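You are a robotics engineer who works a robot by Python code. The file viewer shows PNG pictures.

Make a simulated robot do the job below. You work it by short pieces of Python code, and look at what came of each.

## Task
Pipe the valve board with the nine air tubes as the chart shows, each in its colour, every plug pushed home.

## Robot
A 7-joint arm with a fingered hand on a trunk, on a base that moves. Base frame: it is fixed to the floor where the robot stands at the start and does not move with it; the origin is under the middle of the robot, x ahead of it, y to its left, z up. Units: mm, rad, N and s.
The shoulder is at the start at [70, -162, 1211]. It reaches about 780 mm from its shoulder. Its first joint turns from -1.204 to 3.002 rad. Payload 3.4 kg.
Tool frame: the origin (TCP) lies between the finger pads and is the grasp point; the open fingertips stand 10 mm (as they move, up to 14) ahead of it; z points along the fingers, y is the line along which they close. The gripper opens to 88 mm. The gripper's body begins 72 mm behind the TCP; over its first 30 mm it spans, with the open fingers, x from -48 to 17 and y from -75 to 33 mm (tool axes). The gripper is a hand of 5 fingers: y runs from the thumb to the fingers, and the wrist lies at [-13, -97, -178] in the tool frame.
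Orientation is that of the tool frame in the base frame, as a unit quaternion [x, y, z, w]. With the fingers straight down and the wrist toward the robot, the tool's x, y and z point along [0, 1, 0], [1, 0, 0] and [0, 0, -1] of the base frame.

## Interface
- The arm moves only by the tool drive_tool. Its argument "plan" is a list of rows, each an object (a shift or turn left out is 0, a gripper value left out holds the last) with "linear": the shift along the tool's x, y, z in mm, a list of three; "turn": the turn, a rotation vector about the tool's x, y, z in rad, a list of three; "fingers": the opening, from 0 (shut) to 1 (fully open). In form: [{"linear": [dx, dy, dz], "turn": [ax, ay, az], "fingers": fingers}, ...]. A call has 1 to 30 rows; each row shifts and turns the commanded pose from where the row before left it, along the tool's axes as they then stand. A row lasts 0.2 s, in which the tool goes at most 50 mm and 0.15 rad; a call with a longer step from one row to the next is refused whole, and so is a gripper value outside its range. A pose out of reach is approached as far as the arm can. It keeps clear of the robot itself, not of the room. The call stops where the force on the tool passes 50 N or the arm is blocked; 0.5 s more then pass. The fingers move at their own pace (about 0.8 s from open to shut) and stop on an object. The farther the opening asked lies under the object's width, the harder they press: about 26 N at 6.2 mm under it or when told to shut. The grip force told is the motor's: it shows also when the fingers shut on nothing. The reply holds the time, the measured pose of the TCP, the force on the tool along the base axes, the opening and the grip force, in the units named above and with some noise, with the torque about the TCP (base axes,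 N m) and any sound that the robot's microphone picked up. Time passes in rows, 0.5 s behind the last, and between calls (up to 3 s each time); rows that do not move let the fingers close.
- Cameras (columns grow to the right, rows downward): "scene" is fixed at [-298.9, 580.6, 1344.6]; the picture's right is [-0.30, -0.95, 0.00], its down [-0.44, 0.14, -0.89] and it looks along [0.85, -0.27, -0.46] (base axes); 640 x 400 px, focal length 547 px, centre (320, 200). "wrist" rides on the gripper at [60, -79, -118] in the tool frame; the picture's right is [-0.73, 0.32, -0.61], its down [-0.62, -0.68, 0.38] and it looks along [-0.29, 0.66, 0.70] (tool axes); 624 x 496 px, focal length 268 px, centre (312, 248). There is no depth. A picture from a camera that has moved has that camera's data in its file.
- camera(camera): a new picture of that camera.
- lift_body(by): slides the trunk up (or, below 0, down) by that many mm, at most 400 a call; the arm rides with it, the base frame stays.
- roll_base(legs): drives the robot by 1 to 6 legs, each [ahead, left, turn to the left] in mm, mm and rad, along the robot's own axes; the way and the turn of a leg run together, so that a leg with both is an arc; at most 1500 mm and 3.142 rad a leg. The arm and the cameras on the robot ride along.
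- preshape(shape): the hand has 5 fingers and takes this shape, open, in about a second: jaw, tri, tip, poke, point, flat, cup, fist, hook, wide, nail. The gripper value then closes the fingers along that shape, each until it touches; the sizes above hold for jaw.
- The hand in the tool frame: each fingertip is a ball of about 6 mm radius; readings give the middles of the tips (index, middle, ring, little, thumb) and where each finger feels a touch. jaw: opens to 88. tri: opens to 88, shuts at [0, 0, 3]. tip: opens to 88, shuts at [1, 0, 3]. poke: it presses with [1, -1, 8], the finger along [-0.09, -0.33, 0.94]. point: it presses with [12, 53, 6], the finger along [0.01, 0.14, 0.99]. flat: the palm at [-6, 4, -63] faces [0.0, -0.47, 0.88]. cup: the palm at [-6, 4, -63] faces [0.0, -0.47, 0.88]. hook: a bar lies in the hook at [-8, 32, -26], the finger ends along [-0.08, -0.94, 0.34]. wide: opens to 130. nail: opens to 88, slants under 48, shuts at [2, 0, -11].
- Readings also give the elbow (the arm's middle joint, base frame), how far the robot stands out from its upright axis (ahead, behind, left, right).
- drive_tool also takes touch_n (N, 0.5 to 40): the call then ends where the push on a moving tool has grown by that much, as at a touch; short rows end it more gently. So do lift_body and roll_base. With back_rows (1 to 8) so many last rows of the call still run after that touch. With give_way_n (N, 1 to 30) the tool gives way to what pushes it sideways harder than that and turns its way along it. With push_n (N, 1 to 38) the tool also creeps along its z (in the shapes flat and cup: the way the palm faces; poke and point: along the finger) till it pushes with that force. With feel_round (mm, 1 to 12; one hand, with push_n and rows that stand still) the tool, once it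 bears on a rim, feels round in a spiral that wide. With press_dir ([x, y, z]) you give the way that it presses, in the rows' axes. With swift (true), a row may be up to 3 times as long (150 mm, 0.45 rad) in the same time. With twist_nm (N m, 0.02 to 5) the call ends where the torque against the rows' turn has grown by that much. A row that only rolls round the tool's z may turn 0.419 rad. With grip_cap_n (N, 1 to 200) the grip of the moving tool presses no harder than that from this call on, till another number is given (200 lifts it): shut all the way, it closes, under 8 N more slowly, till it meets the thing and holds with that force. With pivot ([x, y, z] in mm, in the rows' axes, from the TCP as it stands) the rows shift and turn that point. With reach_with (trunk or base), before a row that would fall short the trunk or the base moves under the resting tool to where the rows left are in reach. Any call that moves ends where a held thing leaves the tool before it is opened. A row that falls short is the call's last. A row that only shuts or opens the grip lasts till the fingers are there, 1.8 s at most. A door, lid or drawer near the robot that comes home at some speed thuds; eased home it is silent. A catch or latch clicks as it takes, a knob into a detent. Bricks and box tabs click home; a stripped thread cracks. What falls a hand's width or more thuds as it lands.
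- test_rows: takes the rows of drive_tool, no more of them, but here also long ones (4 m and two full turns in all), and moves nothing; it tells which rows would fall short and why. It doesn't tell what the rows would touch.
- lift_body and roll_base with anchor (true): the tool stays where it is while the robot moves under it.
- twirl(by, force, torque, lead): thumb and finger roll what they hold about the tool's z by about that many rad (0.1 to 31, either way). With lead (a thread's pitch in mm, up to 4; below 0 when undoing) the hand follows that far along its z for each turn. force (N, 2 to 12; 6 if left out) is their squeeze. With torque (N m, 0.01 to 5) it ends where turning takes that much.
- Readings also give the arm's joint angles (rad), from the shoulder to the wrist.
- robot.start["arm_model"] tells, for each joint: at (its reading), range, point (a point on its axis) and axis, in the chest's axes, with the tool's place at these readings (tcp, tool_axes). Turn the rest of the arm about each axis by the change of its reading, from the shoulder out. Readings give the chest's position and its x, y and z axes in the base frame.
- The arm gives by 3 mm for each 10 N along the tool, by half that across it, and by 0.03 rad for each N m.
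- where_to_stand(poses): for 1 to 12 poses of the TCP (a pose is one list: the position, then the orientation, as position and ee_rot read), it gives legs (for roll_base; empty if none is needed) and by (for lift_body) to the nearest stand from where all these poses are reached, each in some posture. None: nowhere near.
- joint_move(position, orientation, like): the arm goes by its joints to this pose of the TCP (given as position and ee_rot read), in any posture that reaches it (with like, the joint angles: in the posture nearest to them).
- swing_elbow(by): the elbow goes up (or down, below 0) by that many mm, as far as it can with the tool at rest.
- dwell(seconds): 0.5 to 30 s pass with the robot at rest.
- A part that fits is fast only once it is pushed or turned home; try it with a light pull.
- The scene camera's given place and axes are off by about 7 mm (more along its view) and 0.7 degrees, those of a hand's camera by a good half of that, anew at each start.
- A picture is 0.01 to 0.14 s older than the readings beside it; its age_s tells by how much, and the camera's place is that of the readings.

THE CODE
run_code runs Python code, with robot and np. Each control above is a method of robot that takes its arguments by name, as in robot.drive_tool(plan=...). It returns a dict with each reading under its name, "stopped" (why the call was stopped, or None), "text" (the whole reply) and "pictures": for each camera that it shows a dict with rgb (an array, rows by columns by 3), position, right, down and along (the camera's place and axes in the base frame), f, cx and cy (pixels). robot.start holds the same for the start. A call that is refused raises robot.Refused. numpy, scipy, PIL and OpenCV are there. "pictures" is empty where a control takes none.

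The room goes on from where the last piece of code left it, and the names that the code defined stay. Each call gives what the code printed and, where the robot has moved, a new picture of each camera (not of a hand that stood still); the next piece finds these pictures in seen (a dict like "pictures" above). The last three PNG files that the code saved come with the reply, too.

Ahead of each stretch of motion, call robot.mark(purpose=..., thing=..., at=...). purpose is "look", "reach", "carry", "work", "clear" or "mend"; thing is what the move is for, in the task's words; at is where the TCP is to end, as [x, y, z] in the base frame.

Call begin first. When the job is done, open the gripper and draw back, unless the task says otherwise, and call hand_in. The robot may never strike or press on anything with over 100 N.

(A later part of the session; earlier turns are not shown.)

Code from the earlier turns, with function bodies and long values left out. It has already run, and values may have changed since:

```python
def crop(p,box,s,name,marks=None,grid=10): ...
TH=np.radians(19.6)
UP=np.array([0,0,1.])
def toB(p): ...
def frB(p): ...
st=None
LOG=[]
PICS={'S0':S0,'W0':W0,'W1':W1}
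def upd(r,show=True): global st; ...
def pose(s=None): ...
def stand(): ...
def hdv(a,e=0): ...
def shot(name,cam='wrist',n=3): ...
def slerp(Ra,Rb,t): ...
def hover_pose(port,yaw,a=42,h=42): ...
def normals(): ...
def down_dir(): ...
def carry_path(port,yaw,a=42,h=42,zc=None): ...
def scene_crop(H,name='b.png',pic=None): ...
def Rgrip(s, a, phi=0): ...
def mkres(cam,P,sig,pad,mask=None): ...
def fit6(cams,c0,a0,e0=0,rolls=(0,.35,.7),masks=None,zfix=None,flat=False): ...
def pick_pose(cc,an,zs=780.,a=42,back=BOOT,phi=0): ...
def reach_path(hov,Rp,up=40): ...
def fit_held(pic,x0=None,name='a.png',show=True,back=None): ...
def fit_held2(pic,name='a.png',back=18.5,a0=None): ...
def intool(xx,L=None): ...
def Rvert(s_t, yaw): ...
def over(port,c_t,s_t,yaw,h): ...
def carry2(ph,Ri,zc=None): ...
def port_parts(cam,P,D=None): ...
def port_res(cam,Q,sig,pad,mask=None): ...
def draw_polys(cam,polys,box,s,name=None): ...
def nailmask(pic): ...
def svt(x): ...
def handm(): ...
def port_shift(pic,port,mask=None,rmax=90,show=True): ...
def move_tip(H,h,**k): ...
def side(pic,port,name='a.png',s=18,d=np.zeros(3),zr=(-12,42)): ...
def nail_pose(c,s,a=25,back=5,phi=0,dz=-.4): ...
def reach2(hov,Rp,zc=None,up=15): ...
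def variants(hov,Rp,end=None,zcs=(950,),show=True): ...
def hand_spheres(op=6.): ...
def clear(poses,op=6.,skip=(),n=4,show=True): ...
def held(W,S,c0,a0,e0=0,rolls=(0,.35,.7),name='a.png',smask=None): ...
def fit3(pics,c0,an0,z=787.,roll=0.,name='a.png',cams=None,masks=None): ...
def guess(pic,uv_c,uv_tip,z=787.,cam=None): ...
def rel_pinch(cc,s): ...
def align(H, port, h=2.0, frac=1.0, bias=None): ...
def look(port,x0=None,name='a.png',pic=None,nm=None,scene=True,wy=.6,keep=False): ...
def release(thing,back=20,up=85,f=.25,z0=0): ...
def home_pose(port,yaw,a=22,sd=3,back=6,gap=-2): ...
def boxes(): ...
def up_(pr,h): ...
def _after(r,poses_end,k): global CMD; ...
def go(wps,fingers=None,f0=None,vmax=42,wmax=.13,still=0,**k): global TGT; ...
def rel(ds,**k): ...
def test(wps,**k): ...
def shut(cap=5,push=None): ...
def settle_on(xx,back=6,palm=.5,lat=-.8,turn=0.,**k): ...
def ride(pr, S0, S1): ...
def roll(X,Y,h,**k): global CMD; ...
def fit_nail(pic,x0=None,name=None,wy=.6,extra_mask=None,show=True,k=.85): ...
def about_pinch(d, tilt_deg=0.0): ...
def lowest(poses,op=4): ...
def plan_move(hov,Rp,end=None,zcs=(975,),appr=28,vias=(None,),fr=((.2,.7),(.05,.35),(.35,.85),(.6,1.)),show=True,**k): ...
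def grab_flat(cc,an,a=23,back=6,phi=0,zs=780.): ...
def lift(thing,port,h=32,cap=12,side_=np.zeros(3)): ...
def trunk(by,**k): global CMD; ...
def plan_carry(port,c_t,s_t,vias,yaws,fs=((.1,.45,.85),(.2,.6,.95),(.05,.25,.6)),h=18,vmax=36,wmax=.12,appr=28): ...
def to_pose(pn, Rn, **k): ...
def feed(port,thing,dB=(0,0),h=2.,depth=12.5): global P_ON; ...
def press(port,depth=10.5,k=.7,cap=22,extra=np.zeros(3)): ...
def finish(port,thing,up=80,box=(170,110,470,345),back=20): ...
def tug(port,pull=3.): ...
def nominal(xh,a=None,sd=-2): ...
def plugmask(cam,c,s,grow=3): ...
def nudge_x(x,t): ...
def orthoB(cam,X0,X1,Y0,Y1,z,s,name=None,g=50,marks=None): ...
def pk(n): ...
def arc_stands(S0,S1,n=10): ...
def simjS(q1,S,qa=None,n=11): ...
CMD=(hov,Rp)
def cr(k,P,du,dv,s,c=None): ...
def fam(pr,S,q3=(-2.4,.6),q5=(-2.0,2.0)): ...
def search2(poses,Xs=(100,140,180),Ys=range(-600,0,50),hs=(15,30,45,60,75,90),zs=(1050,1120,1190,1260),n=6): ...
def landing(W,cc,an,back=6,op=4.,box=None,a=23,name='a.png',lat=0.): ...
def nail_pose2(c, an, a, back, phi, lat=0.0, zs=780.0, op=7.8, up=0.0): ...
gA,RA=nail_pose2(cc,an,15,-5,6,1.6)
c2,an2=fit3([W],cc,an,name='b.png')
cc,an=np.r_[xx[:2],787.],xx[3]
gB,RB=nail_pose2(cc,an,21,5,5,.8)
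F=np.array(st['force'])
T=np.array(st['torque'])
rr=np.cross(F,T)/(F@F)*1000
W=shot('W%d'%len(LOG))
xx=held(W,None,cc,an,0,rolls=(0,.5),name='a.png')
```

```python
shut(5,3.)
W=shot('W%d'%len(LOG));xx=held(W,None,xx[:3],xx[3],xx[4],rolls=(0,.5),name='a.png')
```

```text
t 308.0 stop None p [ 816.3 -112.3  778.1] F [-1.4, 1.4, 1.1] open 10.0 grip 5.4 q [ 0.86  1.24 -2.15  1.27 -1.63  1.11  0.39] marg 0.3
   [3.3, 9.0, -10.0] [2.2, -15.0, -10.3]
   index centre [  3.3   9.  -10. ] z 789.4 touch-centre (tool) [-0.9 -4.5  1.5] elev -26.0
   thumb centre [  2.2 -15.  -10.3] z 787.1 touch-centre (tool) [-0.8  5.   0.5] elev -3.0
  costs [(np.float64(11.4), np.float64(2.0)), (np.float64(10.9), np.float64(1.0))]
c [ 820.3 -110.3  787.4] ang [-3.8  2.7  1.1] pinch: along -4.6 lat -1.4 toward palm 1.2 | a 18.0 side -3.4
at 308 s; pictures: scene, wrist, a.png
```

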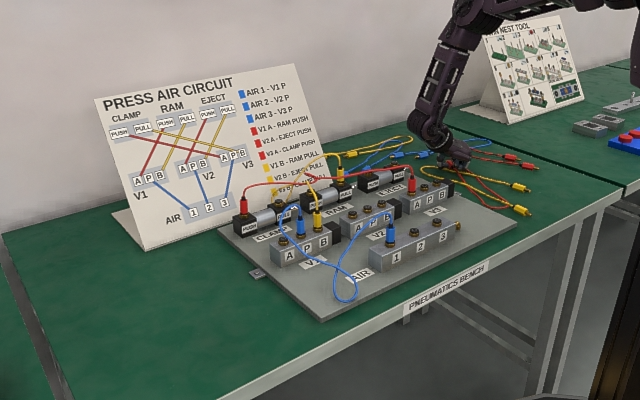

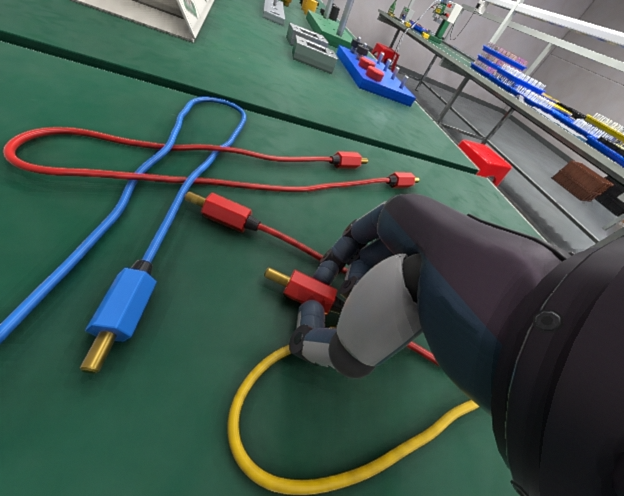

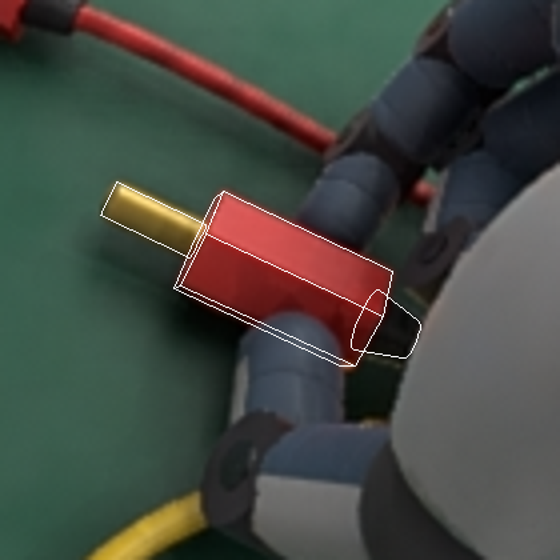

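```python
shut(10)
xh=lift('red air tube, plug for EJECT push','EJpush')
```

```text
t 308.8 stop None p [ 816.3 -112.1  778.1] F [0.1, 1.0, 0.9] open 8.3 grip 10.0 q [ 0.86  1.24 -2.15  1.27 -1.63  1.11  0.39] marg 0.3
   [4.9, 7.9, -10.6] [2.5, -14.2, -11.9]
   index centre [  4.9   7.9 -10.6] z 790.4 touch-centre (tool) [ 0.  -2.6  2.4] elev -44.0
   thumb centre [  2.5 -14.2 -11.9] z 788.7 touch-centre (tool) [-0.2  3.8  2.5] elev -27.0
t 310.1 stop None p [ 816.2 -113.4  810.4] F [0.2, 0.2, -0.9] open 6.6 grip 12.1 q [ 0.95  1.35 -2.13  1.41 -1.71  1.2   0.42] marg 0.21
  moved [-0.1 -1.3 32.3] asked [ 0.  0. 32.]  [4.9, 7.9, -10.6] [0.4, -13.9, -11.4] 
   index centre [  4.9   7.9 -10.6] z 822.7 touch-centre (tool) [ 0.1 -3.9  4.1] elev -47.0
   thumb centre [  0.4 -13.9 -11.4] z 819.9 touch-centre (tool) [2.2 3.7 4.3] elev -28.0
held c [ 6.9 -1.6 -6.3] a 14.8 side -7.9 roll 26.0 ahead 5.1 off [-1.8 -3.4] cost [np.float64(20.0), np.float64(20.0), np.float64(27.2), np.float64(27.5)] tips [[32.2, -5.2, 0.4], [32.2, -5.1, 0.5], [31.1, -0.8, 3.1]]
   ray correction -2.7
at 310 s; pictures: scene, wrist, a.png
```

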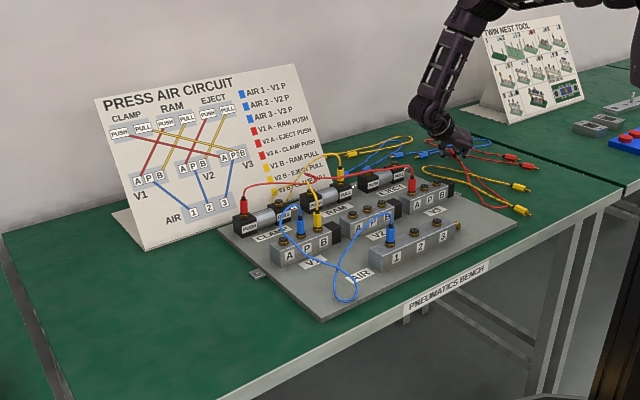

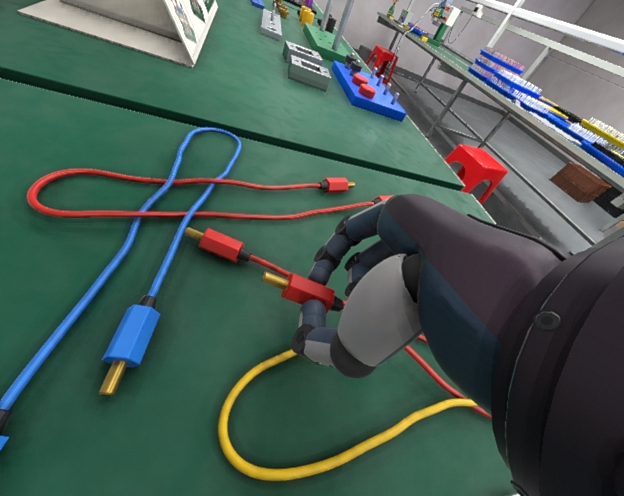

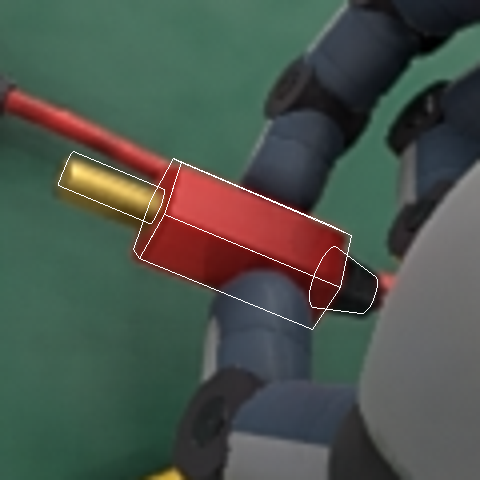

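```python
W=shot('W%d'%len(LOG));print(st['opening'],st['fingertips'])
cand=frB(np.array([786,-377,787.]));landing(W,cand,np.radians(-3)+TH,op=7.8,box=(690,870,-470,-290))
p,R=pose();c_=p+R@xh[:3];s_=R@svt(xh);print(toB(c_).round(1),np.degrees(np.arctan2(s_[1],s_[0])-TH),np.degrees(np.arcsin(s_[2])))
```

```text
6.6 [[4.9, 7.9, -10.6], [-6.8, -2.5, -48.1], [-21.7, -3.8, -55.5], [-30.8, -4.6, -58.5], [0.4, -13.9, -11.4]]
[ 736.5 -379.1  820.7] -18.727052560144795 5.460134586792393
at 310 s; pictures: a.png
```

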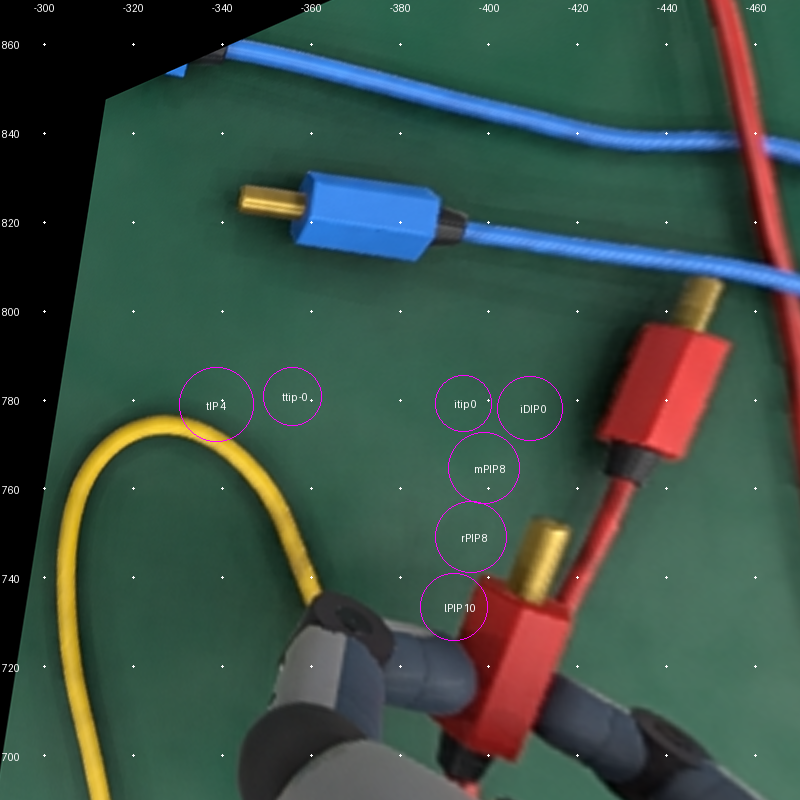

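```python
def lay_pose(xh,cB,hdeg,z=787.3):
    s_t=svt(xh);s=hdv(np.radians(hdeg)+TH);yt=np.array([0,1.,0]);yt=yt-s_t*(yt@s_t);yt/=np.linalg.norm(yt);yw=np.cross(-UP,s)
    Rn=np.array([s,yw,np.cross(s,yw)]).T@np.array([s_t,yt,np.cross(s_t,yt)]);c=frB(np.array([cB[0],cB[1],z]))
    return c-Rn@xh[:3],Rn
xl=xh.copy();xl[3]=np.radians(17)
pn,Rn=lay_pose(xl,(781,-380),-12)
robot.mark(purpose='mend',thing='red air tube, plug for EJECT push',at=pn.tolist())
w=[(pn+[0,0,14],Rn),(pn+[0,0,.5],Rn)]
if test(w,vmax=14,wmax=.07):
    go(w,vmax=14,wmax=.07)
    r=upd(robot.drive_tool(plan=[{'linear':[0,0,0]}]*2,push_n=2.,press_dir=down_dir()));_after(r,None,{});normals()
    r=upd(robot.drive_tool(plan=[{'linear':[0,0,0],'fingers':.26}]+[{'linear':[0,0,0]}]));_after(r,CMD,{})
    W=shot('W%d'%len(LOG));cc,an=fit3([W],frB(np.array([781,-380,787.])),np.radians(-12)+TH);print(toB(cc).round(1),np.degrees(an-TH));rel_pinch(cc,hdv(an))
    xx=held(W,None,cc,an,0,rolls=(0,.5),name='b.png')
```

```text
6 every row is in reach
t 311.6 stop None p [860.6 -99.2 778.4] F [0.9, -0.5, 3.3] open 6.7 grip 11.6 q [ 0.84  1.28 -2.12  1.17 -1.63  0.98  0.15] marg 0.43
  err [ 2.5 -0.2  0.9] [ 1. -4. -1.] elbow [ 652. -325. 1187.] 
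t 312.1 stop None p [860.6 -99.2 778.5] F [1.1, -0.4, 3.1] open 6.7 grip 11.7 q [ 0.84  1.28 -2.12  1.17 -1.63  0.98  0.15] marg 0.43
   index centre [  4.9   7.9 -10.6] z 790.1 touch-centre (tool) [-0.3 -3.9  2.6] elev -33.0
   thumb centre [  0.4 -13.9 -11.4] z 789.5 touch-centre (tool) [1.9 3.3 4. ] elev -36.0
t 313.6 stop None p [859.8 -98.4 778. ] F [-0.2, 0.0, 0.4] open 23.4 grip 0.0 q [ 0.84  1.28 -2.12  1.17 -1.63  0.98  0.16] marg 0.44
lying [864.5 -96.2] heading 7.8 cost 11.2
[ 782.2 -380.7  787. ] -11.801794264909812
pinch along -6.2 lat 2.0 up 2.1 tips z [np.float64(788.3), np.float64(789.9)]
  costs [(np.float64(11.0), np.float64(-2.0)), (np.float64(10.7), np.float64(54.0))]
c [864.5 -96.6 787.1] ang [ 8.2 -0.6 54.1] pinch: along -6.1 lat 1.7 toward palm 1.9 | a 17.8 side -8.5
at 314 s; pictures: scene, wrist, a.png, b.png
```

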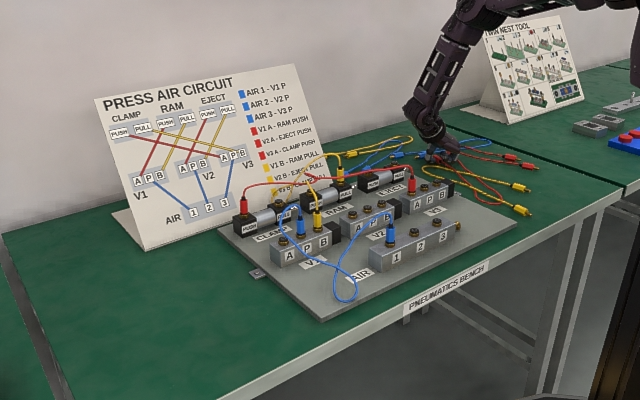

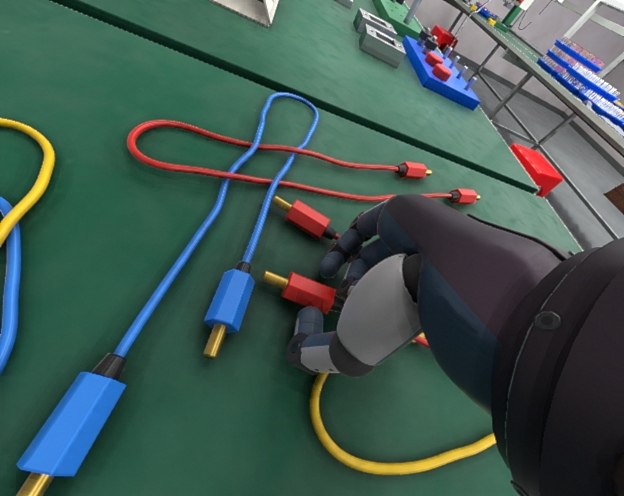

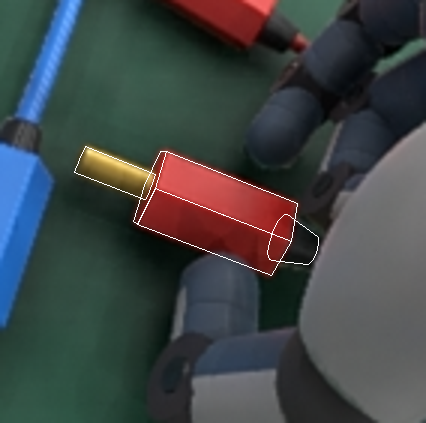

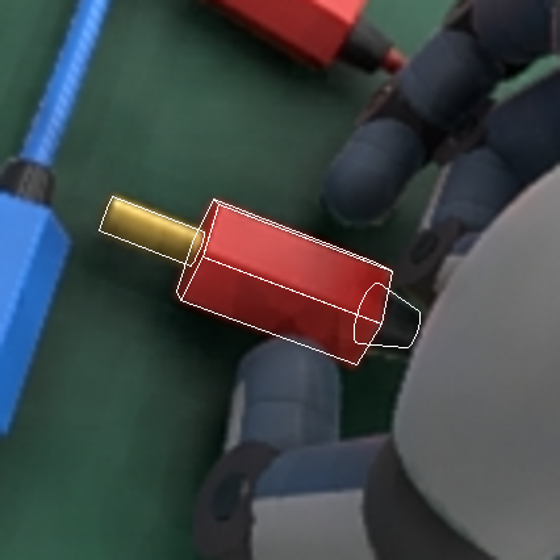

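```python
grab_flat(cc,an,a=22);print(st['opening'])
```

```text
t 314.9 stop None p [858.9 -97.8 777.9] F [0.4, -0.2, 0.5] open 23.2 grip 0.0 q [ 0.85  1.29 -2.16  1.29 -1.89  0.96  0.34] marg 0.4
  err [-2.2 -0.2  0.7] [4. 1. 1.] elbow [ 651. -329. 1185.] 
pinch along -8.0 lat 0.6 up 1.8 tips z [np.float64(788.1), np.float64(789.6)]
t 315.8 stop None p [859.  -98.2 775.4] F [0.7, -0.8, 1.4] open 23.2 grip 0.1 q [ 0.85  1.29 -2.16  1.29 -1.88  0.96  0.34] marg 0.41
pinch along -7.9 lat 1.0 up -0.7 tips z [np.float64(785.6), np.float64(787.1)]
[[-2.0, 13.5, -5.2], None, None, None, None]
t 317.9 stop None p [859.5 -99.2 775.9] F [-0.9, 0.5, 3.5] open 11.0 grip 4.6 q [ 0.85  1.28 -2.16  1.28 -1.88  0.95  0.34] marg 0.41
   [3.0, 10.6, -10.4] [1.7, -14.7, -12.0]
   index centre [  3.   10.6 -10.4] z 786.6 touch-centre (tool) [-0.7 -1.9 -0.3] elev 1.0
   thumb centre [  1.7 -14.7 -12. ] z 787.7 touch-centre (tool) [0.  6.4 2.3] elev -19.0
11.0
at 318 s; pictures: scene, wrist
```

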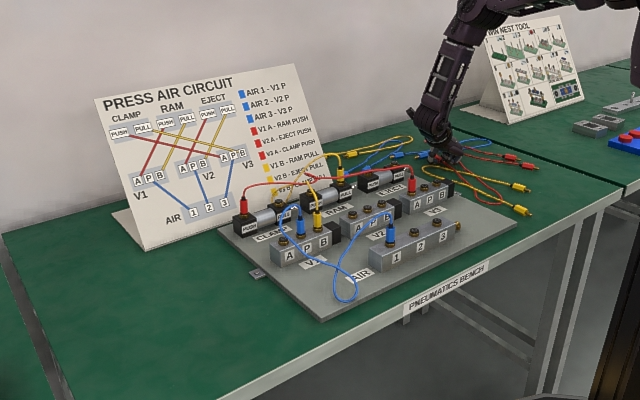

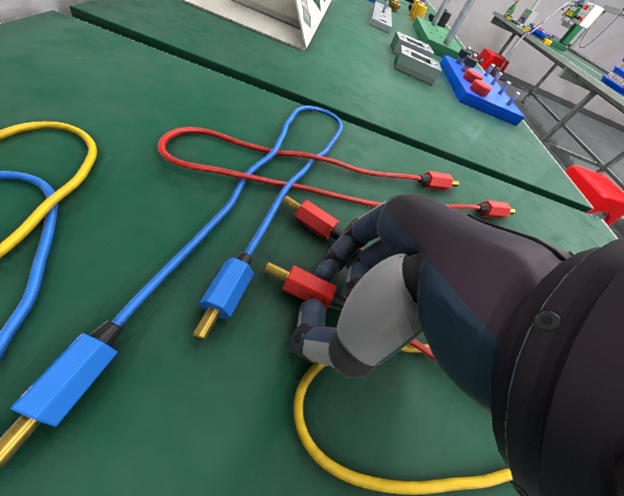

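```python
xh=lift('red air tube, plug for EJECT push','EJpush')
```

```text
t 319.2 stop None p [859.5 -98.5 806.8] F [-0.5, -0.1, -1.3] open 9.6 grip 5.5 q [ 0.92  1.4  -2.13  1.42 -1.95  1.04  0.34] marg 0.37
  moved [ 0.   0.7 30.9] asked [ 0.  0. 32.]  [3.2, 8.9, -10.5] [2.5, -13.1, -12.4] 
   index centre [  3.2   8.9 -10.5] z 817.7 touch-centre (tool) [ 0.6 -3.7 -0.1] elev 5.0
   thumb centre [  2.5 -13.1 -12.4] z 819.3 touch-centre (tool) [-0.6  4.2  2.5] elev -31.0
held c [ 9.3 -0.7 -9.6] a 21.8 side 0.6 roll 16.0 ahead 6.7 off [-1.   0.7] cost [np.float64(9.4), np.float64(9.4), np.float64(9.6), np.float64(9.7)] tips [[33.9, -0.4, 0.3], [33.9, -0.4, 0.3], [34.5, -1.3, -0.8]]
   ray correction 0.8
at 319 s; pictures: scene, wrist, a.png
```

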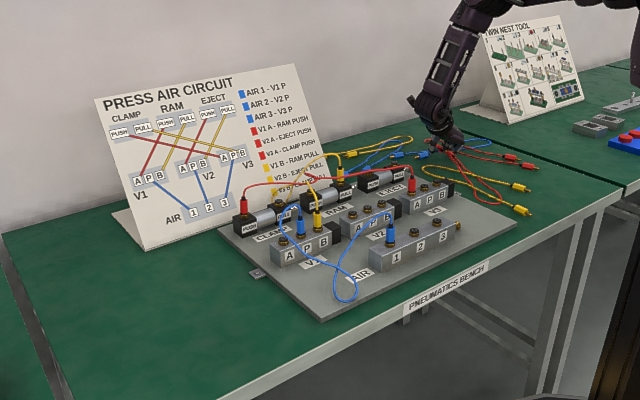

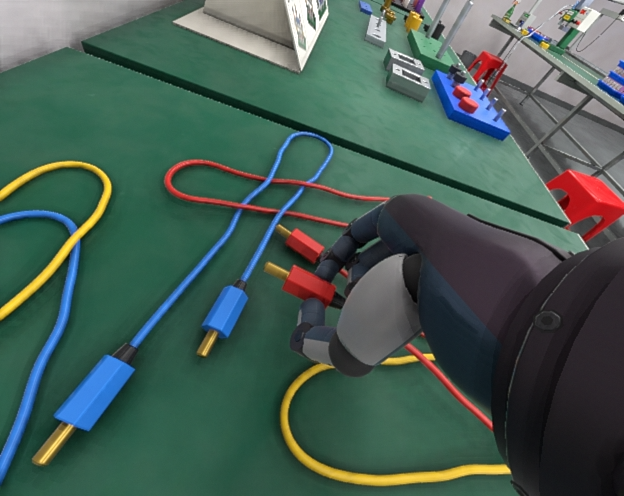

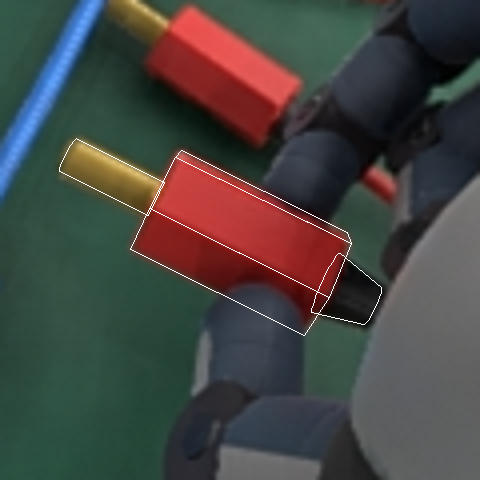

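```python
print(type(LOG[-1]),len(LOG))
def gs(r):
    t=r.get('touch');f=np.array(r['fingertips'])
    o=[]
    if t:
        for i in(0,4):
            if t[i] is not None: d=np.array(t[i])-f[i];o.append((d.round(1).tolist()))
            else: o.append(None)
    return 't%.0f op %.1f grip %.1f Fz %.1f'%(r['time'],r['opening'],r['grip_force'],r['force'][2]),f[0].tolist(),f[4].tolist(),o,r.get('heard')
for i,r in enumerate(LOG):
    if r.get('heard') and 'snap' in str(r['heard']):
        for j in range(i-5,i+1): print(*gs(LOG[j]))
        print()
```

```text
<class 'dict'> 171
t134 op 8.5 grip 12.3 Fz -0.4 [3.7, 9.2, -11.0] [3.7, -12.9, -11.4] [[0.7, -4.3, -0.3], [-0.5, 3.1, 0.0]] None
t136 op 8.5 grip 12.1 Fz -1.0 [3.7, 9.2, -11.0] [3.7, -12.9, -11.4] [[-0.2, -4.3, 0.1], [-0.6, 3.0, 0.2]] None
t137 op 8.2 grip 12.2 Fz 3.7 [3.7, 9.2, -11.0] [2.0, -13.0, -12.3] [[0.4, -3.0, 0.0], [-0.3, 4.1, 1.0]] None
t138 op 8.2 grip 11.7 Fz 11.4 [3.7, 9.2, -11.0] [0.9, -12.0, -12.7] [[0.6, -3.2, 0.3], [0.2, 3.3, 2.1]] None
t139 op 8.2 grip 21.9 Fz 11.0 [3.3, 8.8, -10.9] [0.9, -12.0, -12.7] [[-0.5, -2.9, 0.1], [0.9, 4.4, 1.7]] None
t140 op 7.3 grip 21.8 Fz 5.1 [3.2, 7.9, -11.1] [-0.4, -11.3, -13.2] [[-0.3, -2.0, 1.0], [0.7, 3.5, 1.3]] snap

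t170 op 8.5 grip 12.3 Fz 0.1 [3.8, 8.0, -11.0] [1.8, -13.3, -12.2] [[0.3, -3.7, -0.9], [0.3, 4.4, 0.7]] None
t176 op 7.7 grip 11.7 Fz -0.4 [2.5, 8.5, -11.9] [4.8, -13.0, -11.7] [[2.0, -3.4, -0.1], [-1.6, 2.7, 0.6]] None
t177 op 8.3 grip 11.3 Fz 0.7 [4.9, 8.4, -11.1] [4.8, -13.0, -11.7] [[-0.4, -3.6, -0.7], [0.2, 3.5, 1.3]] None
t178 op 8.3 grip 12.0 Fz -0.8 [3.6, 8.3, -10.9] [4.8, -13.0, -11.7] [[-1.0, -3.1, 0.3], [-1.6, 4.6, -0.1]] None
t179 op 8.1 grip 12.5 Fz 6.3 [3.6, 8.3, -10.9] [2.4, -13.0, -11.4] [[-0.2, -3.5, 0.1], [-0.1, 4.0, 0.8]] None
t180 op 7.4 grip 21.9 Fz 9.7 [3.3, 8.9, -9.5] [3.0, -12.3, -11.3] [[0.7, -2.8, -0.4], [-1.2, 4.3, 0.1]] snap

t208 op 10.9 grip 5.4 Fz -0.6 [2.6, 12.4, -10.7] [1.5, -10.3, -11.6] [[-1.1, -4.4, 0.2], [-0.1, 4.4, 0.0]] None
t211 op 10.5 grip 6.0 Fz 0.4 [2.4, 11.3, -11.5] [2.2, -11.4, -11.1] [[-1.8, -3.5, 1.3], [-0.2, 5.8, 0.0]] None
t212 op 10.5 grip 5.8 Fz -0.7 [2.4, 11.3, -11.5] [2.2, -11.4, -11.1] [[-0.4, -2.9, 1.6], [0.4, 5.3, 1.0]] None
t214 op 10.4 grip 13.3 Fz 2.6 [2.1, 12.1, -9.8] [1.7, -9.7, -12.4] [[-2.1, -3.7, 2.0], [0.8, 4.1, 3.1]] None
t215 op 10.1 grip 17.8 Fz 12.9 [1.8, 10.4, -11.7] [0.3, -9.1, -12.3] [[0.4, -2.1, 1.8], [0.8, 3.0, 2.2]] None
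t216 op 10.6 grip 21.4 Fz 19.6 [1.8, 10.4, -11.7] [-2.6, -8.4, -13.7] [[0.5, -2.2, 0.7], [2.4, 2.8, 4.0]] snap

t229 op 9.5 grip 11.4 Fz 0.2 [3.1, 9.2, -12.0] [2.3, -12.9, -11.2] [[-0.3, -4.2, -0.3], [-1.2, 3.9, -0.1]] None
t230 op 8.8 grip 11.9 Fz 0.0 [3.4, 9.4, -11.1] [1.1, -13.2, -12.3] [[-0.1, -3.4, -0.8], [-0.7, 4.8, 1.2]] None
t235 op 8.9 grip 11.8 Fz -1.3 [3.4, 9.4, -11.1] [2.1, -11.4, -12.0] [[0.0, -3.6, 0.2], [0.0, 2.9, 1.3]] None
t236 op 8.9 grip 12.4 Fz -0.3 [3.4, 9.4, -11.1] [2.1, -11.4, -12.0] [[0.2, -2.8, 0.2], [0.3, 3.6, 0.5]] None
t238 op 9.1 grip 11.7 Fz 3.5 [4.4, 9.3, -10.6] [0.5, -11.3, -12.3] [[-0.6, -4.8, -0.3], [0.1, 3.5, 1.5]] None
t240 op 8.7 grip 22.6 Fz 18.4 [3.7, 9.1, -10.6] [-2.3, -10.7, -12.8] [[-0.6, -2.6, -0.5], [1.1, 3.1, 0.0]] snap

t249 op 11.0 grip 5.7 Fz 3.4 [2.9, 10.4, -10.9] [1.9, -14.5, -12.7] [[-1.2, -2.9, 0.8], [-1.0, 4.5, 2.7]] None
t250 op 8.6 grip 11.9 Fz -0.3 [5.1, 8.9, -10.8] [0.9, -12.5, -12.3] [[-0.5, -3.2, 0.0], [1.1, 3.2, 1.1]] None
t254 op 8.5 grip 11.8 Fz -0.2 [5.2, 9.2, -10.3] [4.3, -12.2, -12.1] [[-0.2, -3.2, -1.4], [-0.5, 3.3, 1.0]] None
t255 op 8.5 grip 12.0 Fz 0.0 [5.2, 9.2, -10.3] [4.3, -12.2, -12.1] [[-0.3, -3.5, 0.0], [0.6, 3.7, 0.6]] None
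t259 op 8.5 grip 12.2 Fz 6.3 [4.8, 8.2, -10.2] [2.6, -12.7, -11.5] [[0.7, -1.9, -1.3], [0.6, 4.9, 0.3]] None
t260 op 7.5 grip 22.3 Fz 16.5 [3.3, 9.1, -10.2] [0.9, -10.8, -13.0] [[-0.6, -3.2, -1.1], [-0.8, 3.0, 1.2]] snap

t273 op 11.8 grip 5.2 Fz 1.9 [2.7, 10.5, -10.7] [2.5, -13.4, -11.6] [[-1.1, -4.3, -0.1], [-1.1, 4.9, 0.9]] None
t275 op 8.5 grip 12.1 Fz 0.8 [4.2, 9.1, -11.3] [2.2, -12.3, -12.1] [[-0.2, -3.5, 0.5], [-0.6, 3.1, 1.4]] None
t280 op 8.1 grip 11.7 Fz -0.5 [3.8, 9.2, -10.2] [3.8, -11.9, -11.6] [[-0.2, -2.5, -1.5], [0.5, 4.7, -0.2]] None
t281 op 8.0 grip 12.4 Fz -0.5 [3.8, 9.2, -10.2] [3.7, -12.4, -10.9] [[-0.5, -2.9, -0.6], [0.0, 5.2, -0.6]] None
t283 op 8.1 grip 11.7 Fz 2.1 [3.0, 9.0, -9.6] [3.7, -11.6, -12.7] [[0.7, -3.3, -1.9], [-0.8, 3.4, 1.3]] None
t284 op 8.8 grip 21.5 Fz 16.6 [2.7, 9.1, -11.5] [0.7, -11.5, -11.7] [[0.0, -2.8, -0.2], [0.4, 3.9, -0.2]] snap
at 319 s; pictures: none, as the robot has not moved
```

```python
c_t,s_t=nominal(xh,21)
w=plan_carry('EJpush',c_t,s_t,[(810,-375,900),(815,-320,960),(775,-200,960)],(122,118,126),fs=((.15,.5,.85),(.1,.35,.8),(.25,.65,.95)))
```

```text
122 (0.15, 0.5, 0.85) 25 every row is in reach
  clearance [(45.3, 'EJpush', 'ttip', 23), (46.2, 'table', 'iDIP', 0), (48.6, 'RAMpullboot', 'iDIP', 23), (48.7, 'sol3', 'cam', 23)]
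   lowest over board [9999. 9999. 9999. 9999. 9999. 9999. 9999. 9999. 9999. 9999. 9999. 9999. 9999. 9999. 9999.  978.  949.  950.  951.  943.  931.  919.  863.  847.]
  clearance [(20.6, 'board', 'cam', 0), (20.8, 'EJ', 'ttip', 0), (25.2, 'EJpull', 'tbase', 0), (32.0, 'sol3', 'cam', 0)]
at 319 s; pictures: scene, wrist
```

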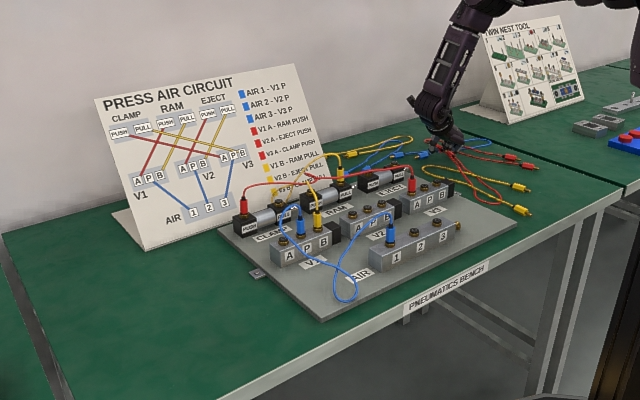

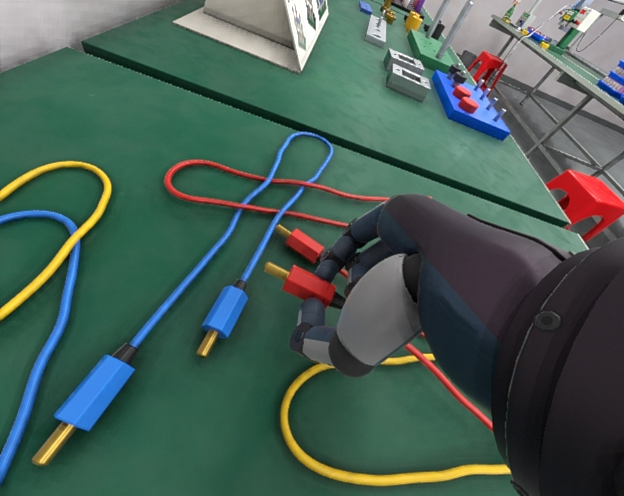

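```python
for yaw in(122,140,155,170):
    w_=plan_carry('EJpush',c_t,s_t,[(810,-375,900),(815,-320,950),(775,-200,950)],(yaw,),fs=((.15,.5,.85),))
    print('   ',fam(home_pose('EJpush',yaw),stand()))
```

```text
122 (0.15, 0.5, 0.85) 25 every row is in reach
  clearance [(45.3, 'EJpush', 'ttip', 23), (46.2, 'table', 'iDIP', 0), (48.6, 'RAMpullboot', 'iDIP', 23), (48.7, 'sol3', 'cam', 23)]
   lowest over board [9999. 9999. 9999. 9999. 9999. 9999. 9999. 9999. 9999. 9999. 9999. 9999. 9999. 9999. 9999.  968.  939.  940.  941.  935.  926.  917.  863.  847.]
  clearance [(20.6, 'board', 'cam', 0), (20.8, 'EJ', 'ttip', 0), (25.2, 'EJpull', 'tbase', 0), (32.0, 'sol3', 'cam', 0)]
    (np.float64(0.8144232990136033), array([-0.34,  1.23, -0.59,  1.47, -1.78, -0.59,  1.64]))
140 (0.15, 0.5, 0.85) 23 every row is in reach
  clearance [(42.9, 'EJ', 'cam', 21), (45.2, 'EJpull', 'cam', 21), (45.3, 'EJpush', 'ttip', 21), (47.8, 'table', 'iDIP', 0)]
   lowest over board [9999. 9999. 9999. 9999. 9999. 9999. 9999. 9999. 9999. 9999. 9999. 9999. 9999. 9999.  970.  941.  942.  939.  928.  918.  899.  883.]
  clearance [(20.8, 'EJ', 'ttip', 0), (22.7, 'board', 'cam', 0), (23.7, 'EJpull', 'tbase', 0), (32.6, 'table', 'cam', 0)]
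    (np.float64(0.7415933630778819), array([-0.41,  1.06, -0.2 ,  1.23,  0.12,  0.66, -0.58]))
155 (0.15, 0.5, 0.85) 22 every row is in reach
  clearance [(42.7, 'EJ', 'cam', 20), (45.4, 'EJpull', 'cam', 20), (45.4, 'EJpush', 'ttip', 20), (48.9, 'table', 'iDIP', 0)]
   lowest over board [9999. 9999. 9999. 9999. 9999. 9999. 9999. 9999. 9999. 9999. 9999. 9999. 9999. 9999.  943.  943.  939.  929.  918.  899.  883.]
  clearance [(20.8, 'EJ', 'ttip', 0), (22.6, 'board', 'cam', 0), (25.6, 'EJpull', 'tbase', 0), (32.6, 'table', 'cam', 0)]
    (np.float64(0.3912124454190393), array([-0.15,  1.09, -0.43,  0.94, -0.07,  1.02, -0.48]))
170 (0.15, 0.5, 0.85) 21 would fall short: row 11, 12, 13, 14, 16, 17, 18, 19, 20, 21 (row 11: joint 1, 6 at its end (1 is at the shoulder); short by 9.0 mm and 0.07
    (np.float64(-0.08253871072478658), array([ 0.36,  1.01, -1.07,  0.42,  0.  ,  1.5 , -0.56]))
at 319 s; pictures: scene, wrist
```

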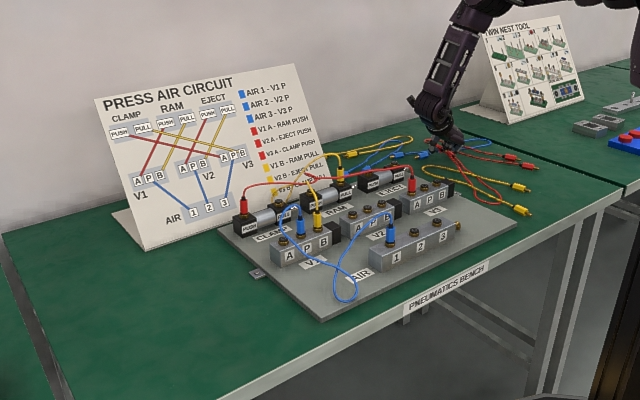

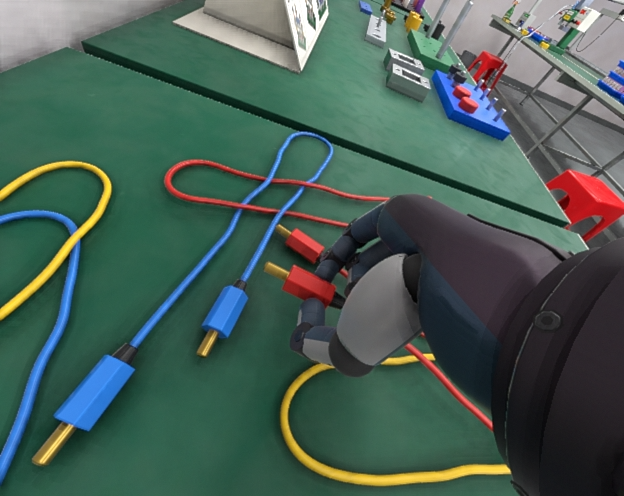

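```python
w=plan_carry('EJpush',c_t,s_t,[(810,-375,900),(815,-320,950),(775,-200,950)],(140,),fs=((.15,.5,.85),))
go(w,vmax=36,wmax=.12);normals()
H=look('EJpush',xh)
crop(PICS['S%d'%len(LOG)],(330,100,560,250),5,'b.png')
```

```text
140 (0.15, 0.5, 0.85) 23 every row is in reach
  clearance [(42.9, 'EJ', 'cam', 21), (45.2, 'EJpull', 'cam', 21), (45.3, 'EJpush', 'ttip', 21), (47.8, 'table', 'iDIP', 0)]
   lowest over board [9999. 9999. 9999. 9999. 9999. 9999. 9999. 9999. 9999. 9999. 9999. 9999. 9999. 9999.  970.  941.  942.  939.  928.  918.  899.  883.]
  clearance [(20.8, 'EJ', 'ttip', 0), (22.7, 'board', 'cam', 0), (23.7, 'EJpull', 'tbase', 0), (32.6, 'table', 'cam', 0)]
t 324.2 stop None p [746.6 161.3 882.9] F [-0.8, 0.2, 0.4] open 7.6 grip 5.6 q [ 1.04  1.33 -2.39  1.32  1.31  1.1  -1.14] marg 0.18
  err [-0.6  2.8 -4.4] [ 4. -2. -4.] elbow [ 657. -330. 1207.] 
   index centre [  3.2   8.9 -10.5] z 883.9 touch-centre (tool) [ 0.1 -2.4 -0.7] elev 2.0
   thumb centre [  2.6 -13.4 -11. ] z 883.9 touch-centre (tool) [0.4 4.  0.6] elev -6.0
held c [ 9.2 -0.3 -9.5] a 15.5 side 1.2 roll 14.0 ahead 6.4 off [-1.5  0.5] cost [np.float64(11.2), np.float64(12.9), np.float64(12.9)] tips [[34.7, 0.2, -2.4], [35.6, -0.8, -4.1], [35.5, -0.8, -4.1]]
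   ray correction 0.4
port shift [-2.8  0.3 -1.1] ['RAMpull', 'EJpush', 'EJpull'] cost 11.3
tip-port (bench) [-0.9  2.6 14.9] axis [-0.1  -0.03 -0.99] tilt 6.1
at 324 s; pictures: scene, wrist, a.png, b.png
```

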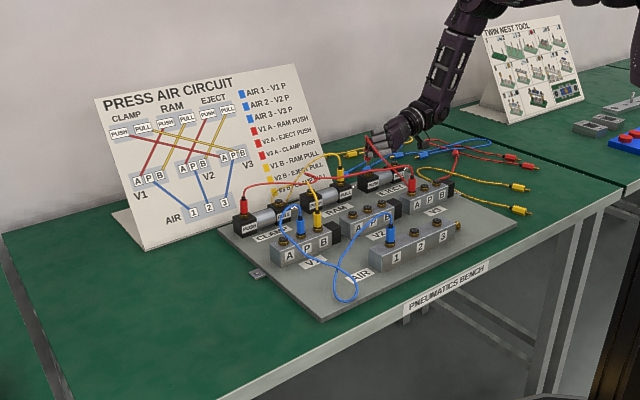

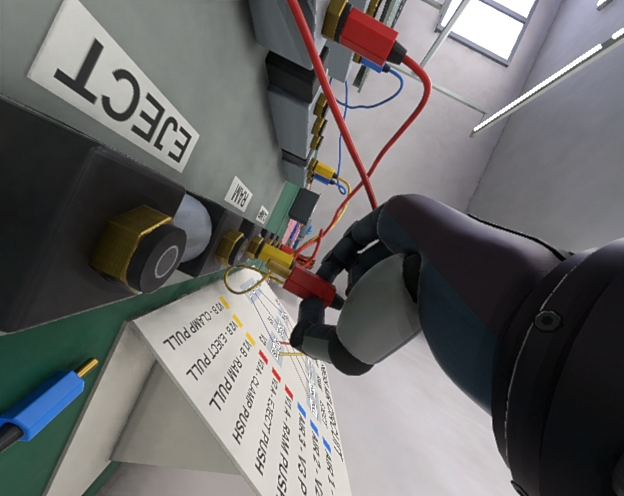

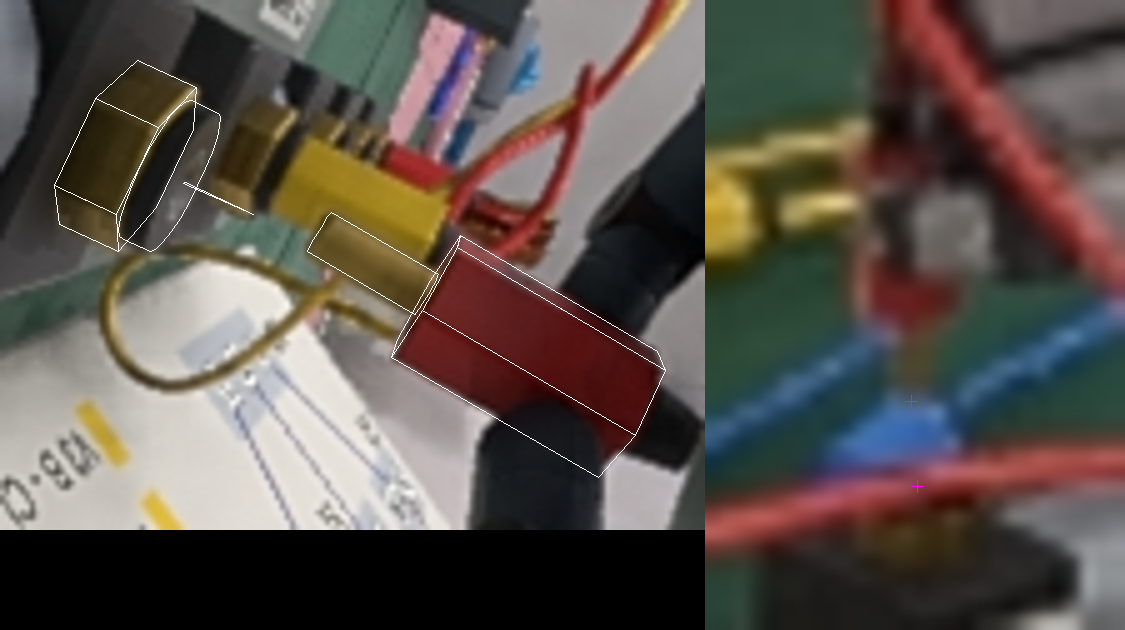

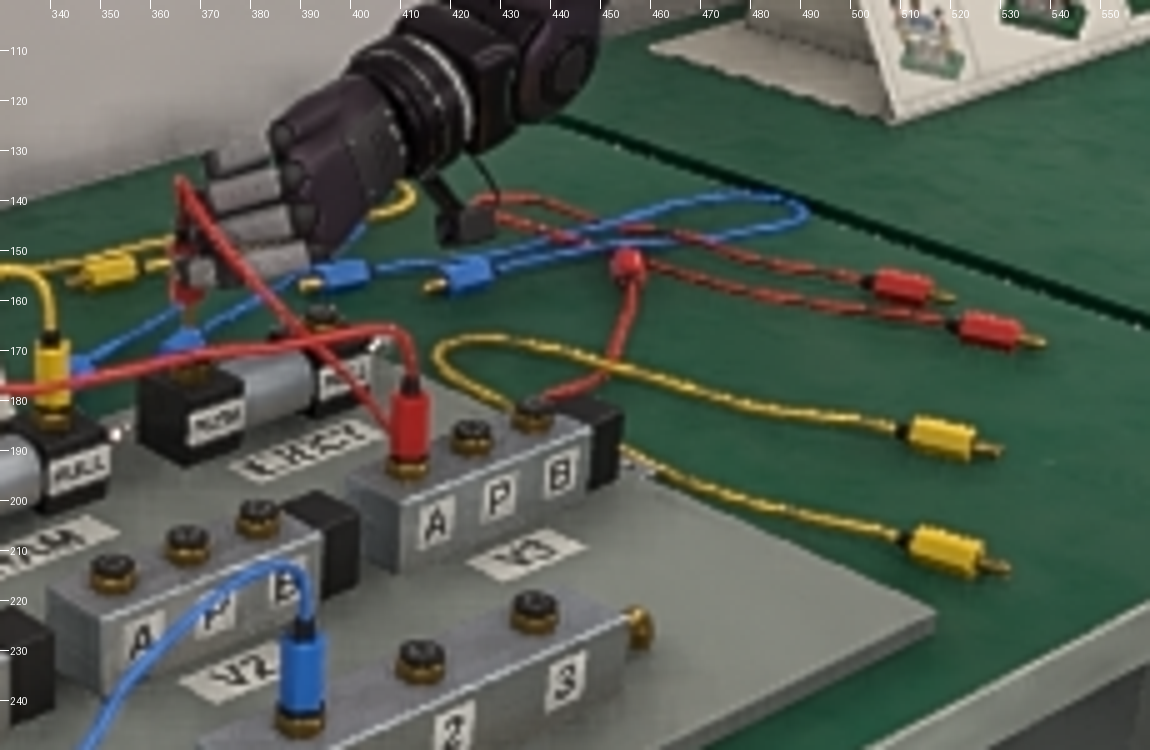

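```python
pn,Rn=align(H,'EJpush',2.,frac=.8);clear([(pn-[0,0,17],Rn)],op=0,skip=('EJpush',))
to_pose(pn,Rn,vmax=9,wmax=.08)
H=look('EJpush',H['x'],keep=False)
```

```text
clearance [(16.9, 'board', 'cam', 0), (20.3, 'EJ', 'iDIP', 0), (21.6, 'EJpull', 'tbase', 0), (26.5, 'table', 'cam', 0)]
t 325.2 stop None p [745.5 157.1 870.6] F [-0.3, -1.1, -0.1] open 8.0 grip 5.5 q [ 0.93  1.29 -2.34  1.28  1.36  1.18 -1.25] marg 0.23
  err [-0.9  0.6 -2.1] [-2.  2.  4.] elbow [ 652. -325. 1186.] 
held c [ 8.7  0.5 -8.3] a 15.6 side 1.4 roll 15.0 ahead 5.8 off [-2.2 -1.2] cost [np.float64(8.9), np.float64(12.3), np.float64(12.3)] tips [[34.2, 1.2, -1.2], [34.9, -1.7, -1.5], [34.9, -1.5, -1.4]]
   ray correction -1.2
port shift [-1.2  2.9 -1.2] ['RAMpull', 'EJpush', 'EJpull'] cost 14.7
tip-port (bench) [-2.5 -2.6  1.7] axis [-0.02 -0.   -1.  ] tilt 1.5
at 325 s; pictures: scene, wrist, a.png
```

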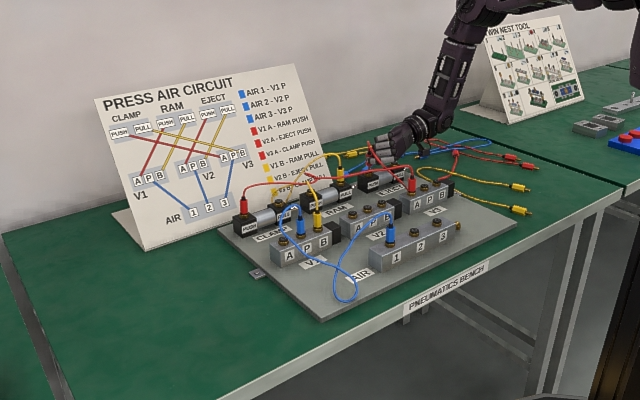

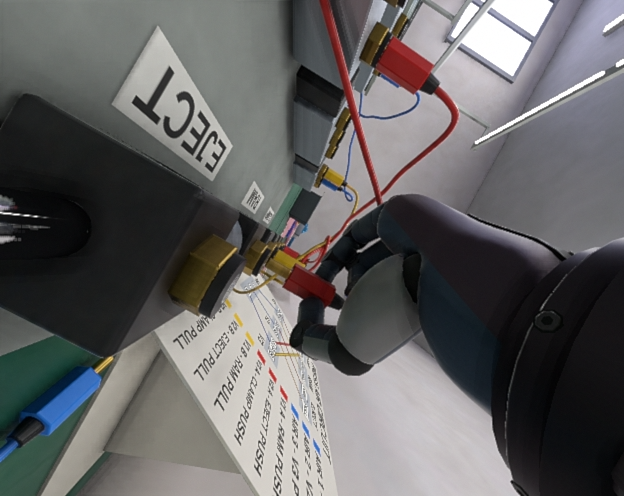

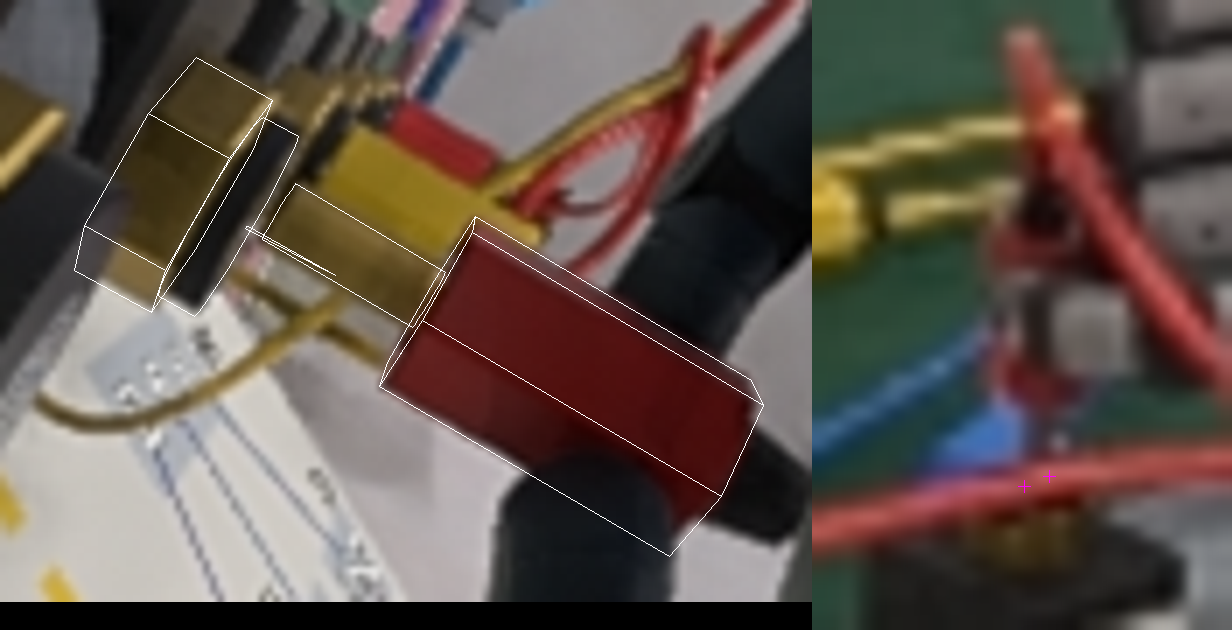

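```python
im=feed('EJpush','red air tube, plug into EJECT push',(2.5,2.4),h=1.7)
```

```text
t 327.2 stop stopped in row 6: the force on the tool changed by as much as was asked; the commanded pose now lies on the row's line, as far along as the tool got p [748.1 158.7 861.5] F [-0.1, -1.9, 2.9] open 8.4 grip 12.3 q [ 0.73  1.27 -2.09  1.21  1.3   1.14 -1.21] marg 0.28
  moved [ 2.6  1.6 -9.1] asked [  1.6   3.1 -14.2]  [3.3, 9.1, -10.9] [2.7, -11.6, -12.1] 
   index centre [  3.3   9.1 -10.9] z 861.4 touch-centre (tool) [-0.1 -3.3 -1.2] elev 8.0
   thumb centre [  2.7 -11.6 -12.1] z 862.5 touch-centre (tool) [-0.7  3.6  1.6] elev 3.0
  drift [ 1.  -1.5 -9.1]
at 327 s; pictures: scene, wrist, a.png
```

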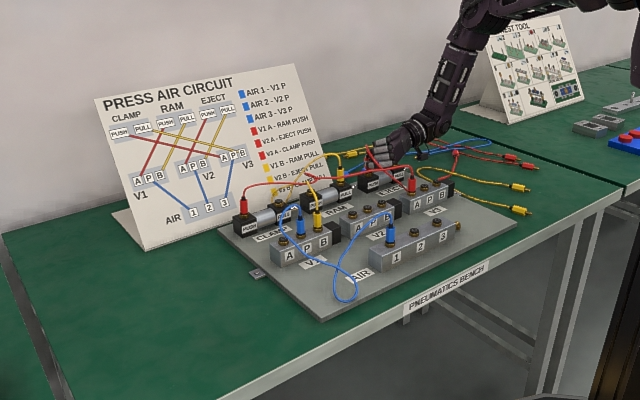

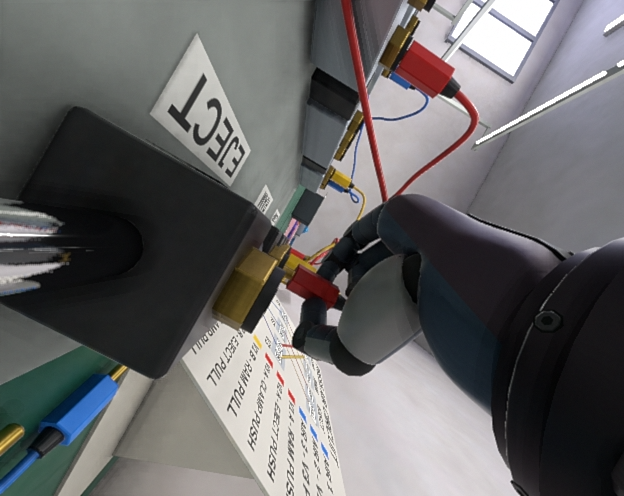

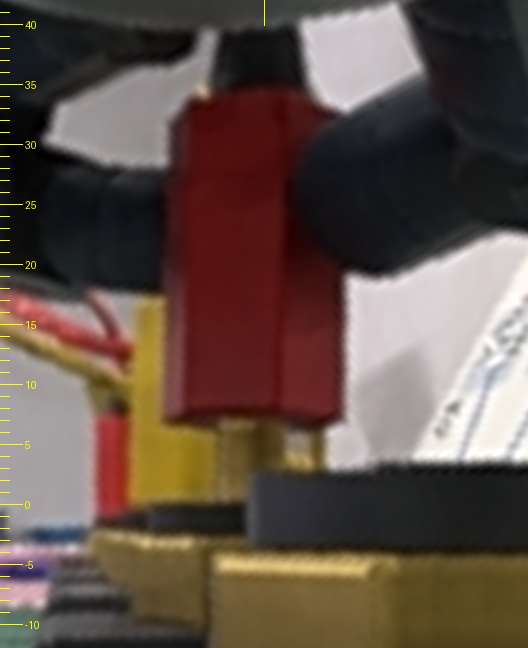

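```python
im=press('EJpush',depth=7+(20-2.9)*.52)
```

```text
t 328.4 stop None p [746.9 159.2 851.9] F [-0.2, -1.8, 23.8] open 8.9 grip 22.0 q [ 0.7   1.23 -2.08  1.14  1.31  1.17 -1.18] marg 0.24
  moved [-1.2  0.5 -9.6] asked [ -0.7   1.  -15.9]  [3.3, 9.1, -10.9] [-3.2, -11.6, -13.3] 
   index centre [  3.3   9.1 -10.9] z 851.8 touch-centre (tool) [-0.1 -2.9  0.5] elev -1.0
   thumb centre [ -3.2 -11.6 -13.3] z 858.7 touch-centre (tool) [-0.2  5.   0.1] elev 2.0
at 328 s; pictures: scene, wrist, a.png
```

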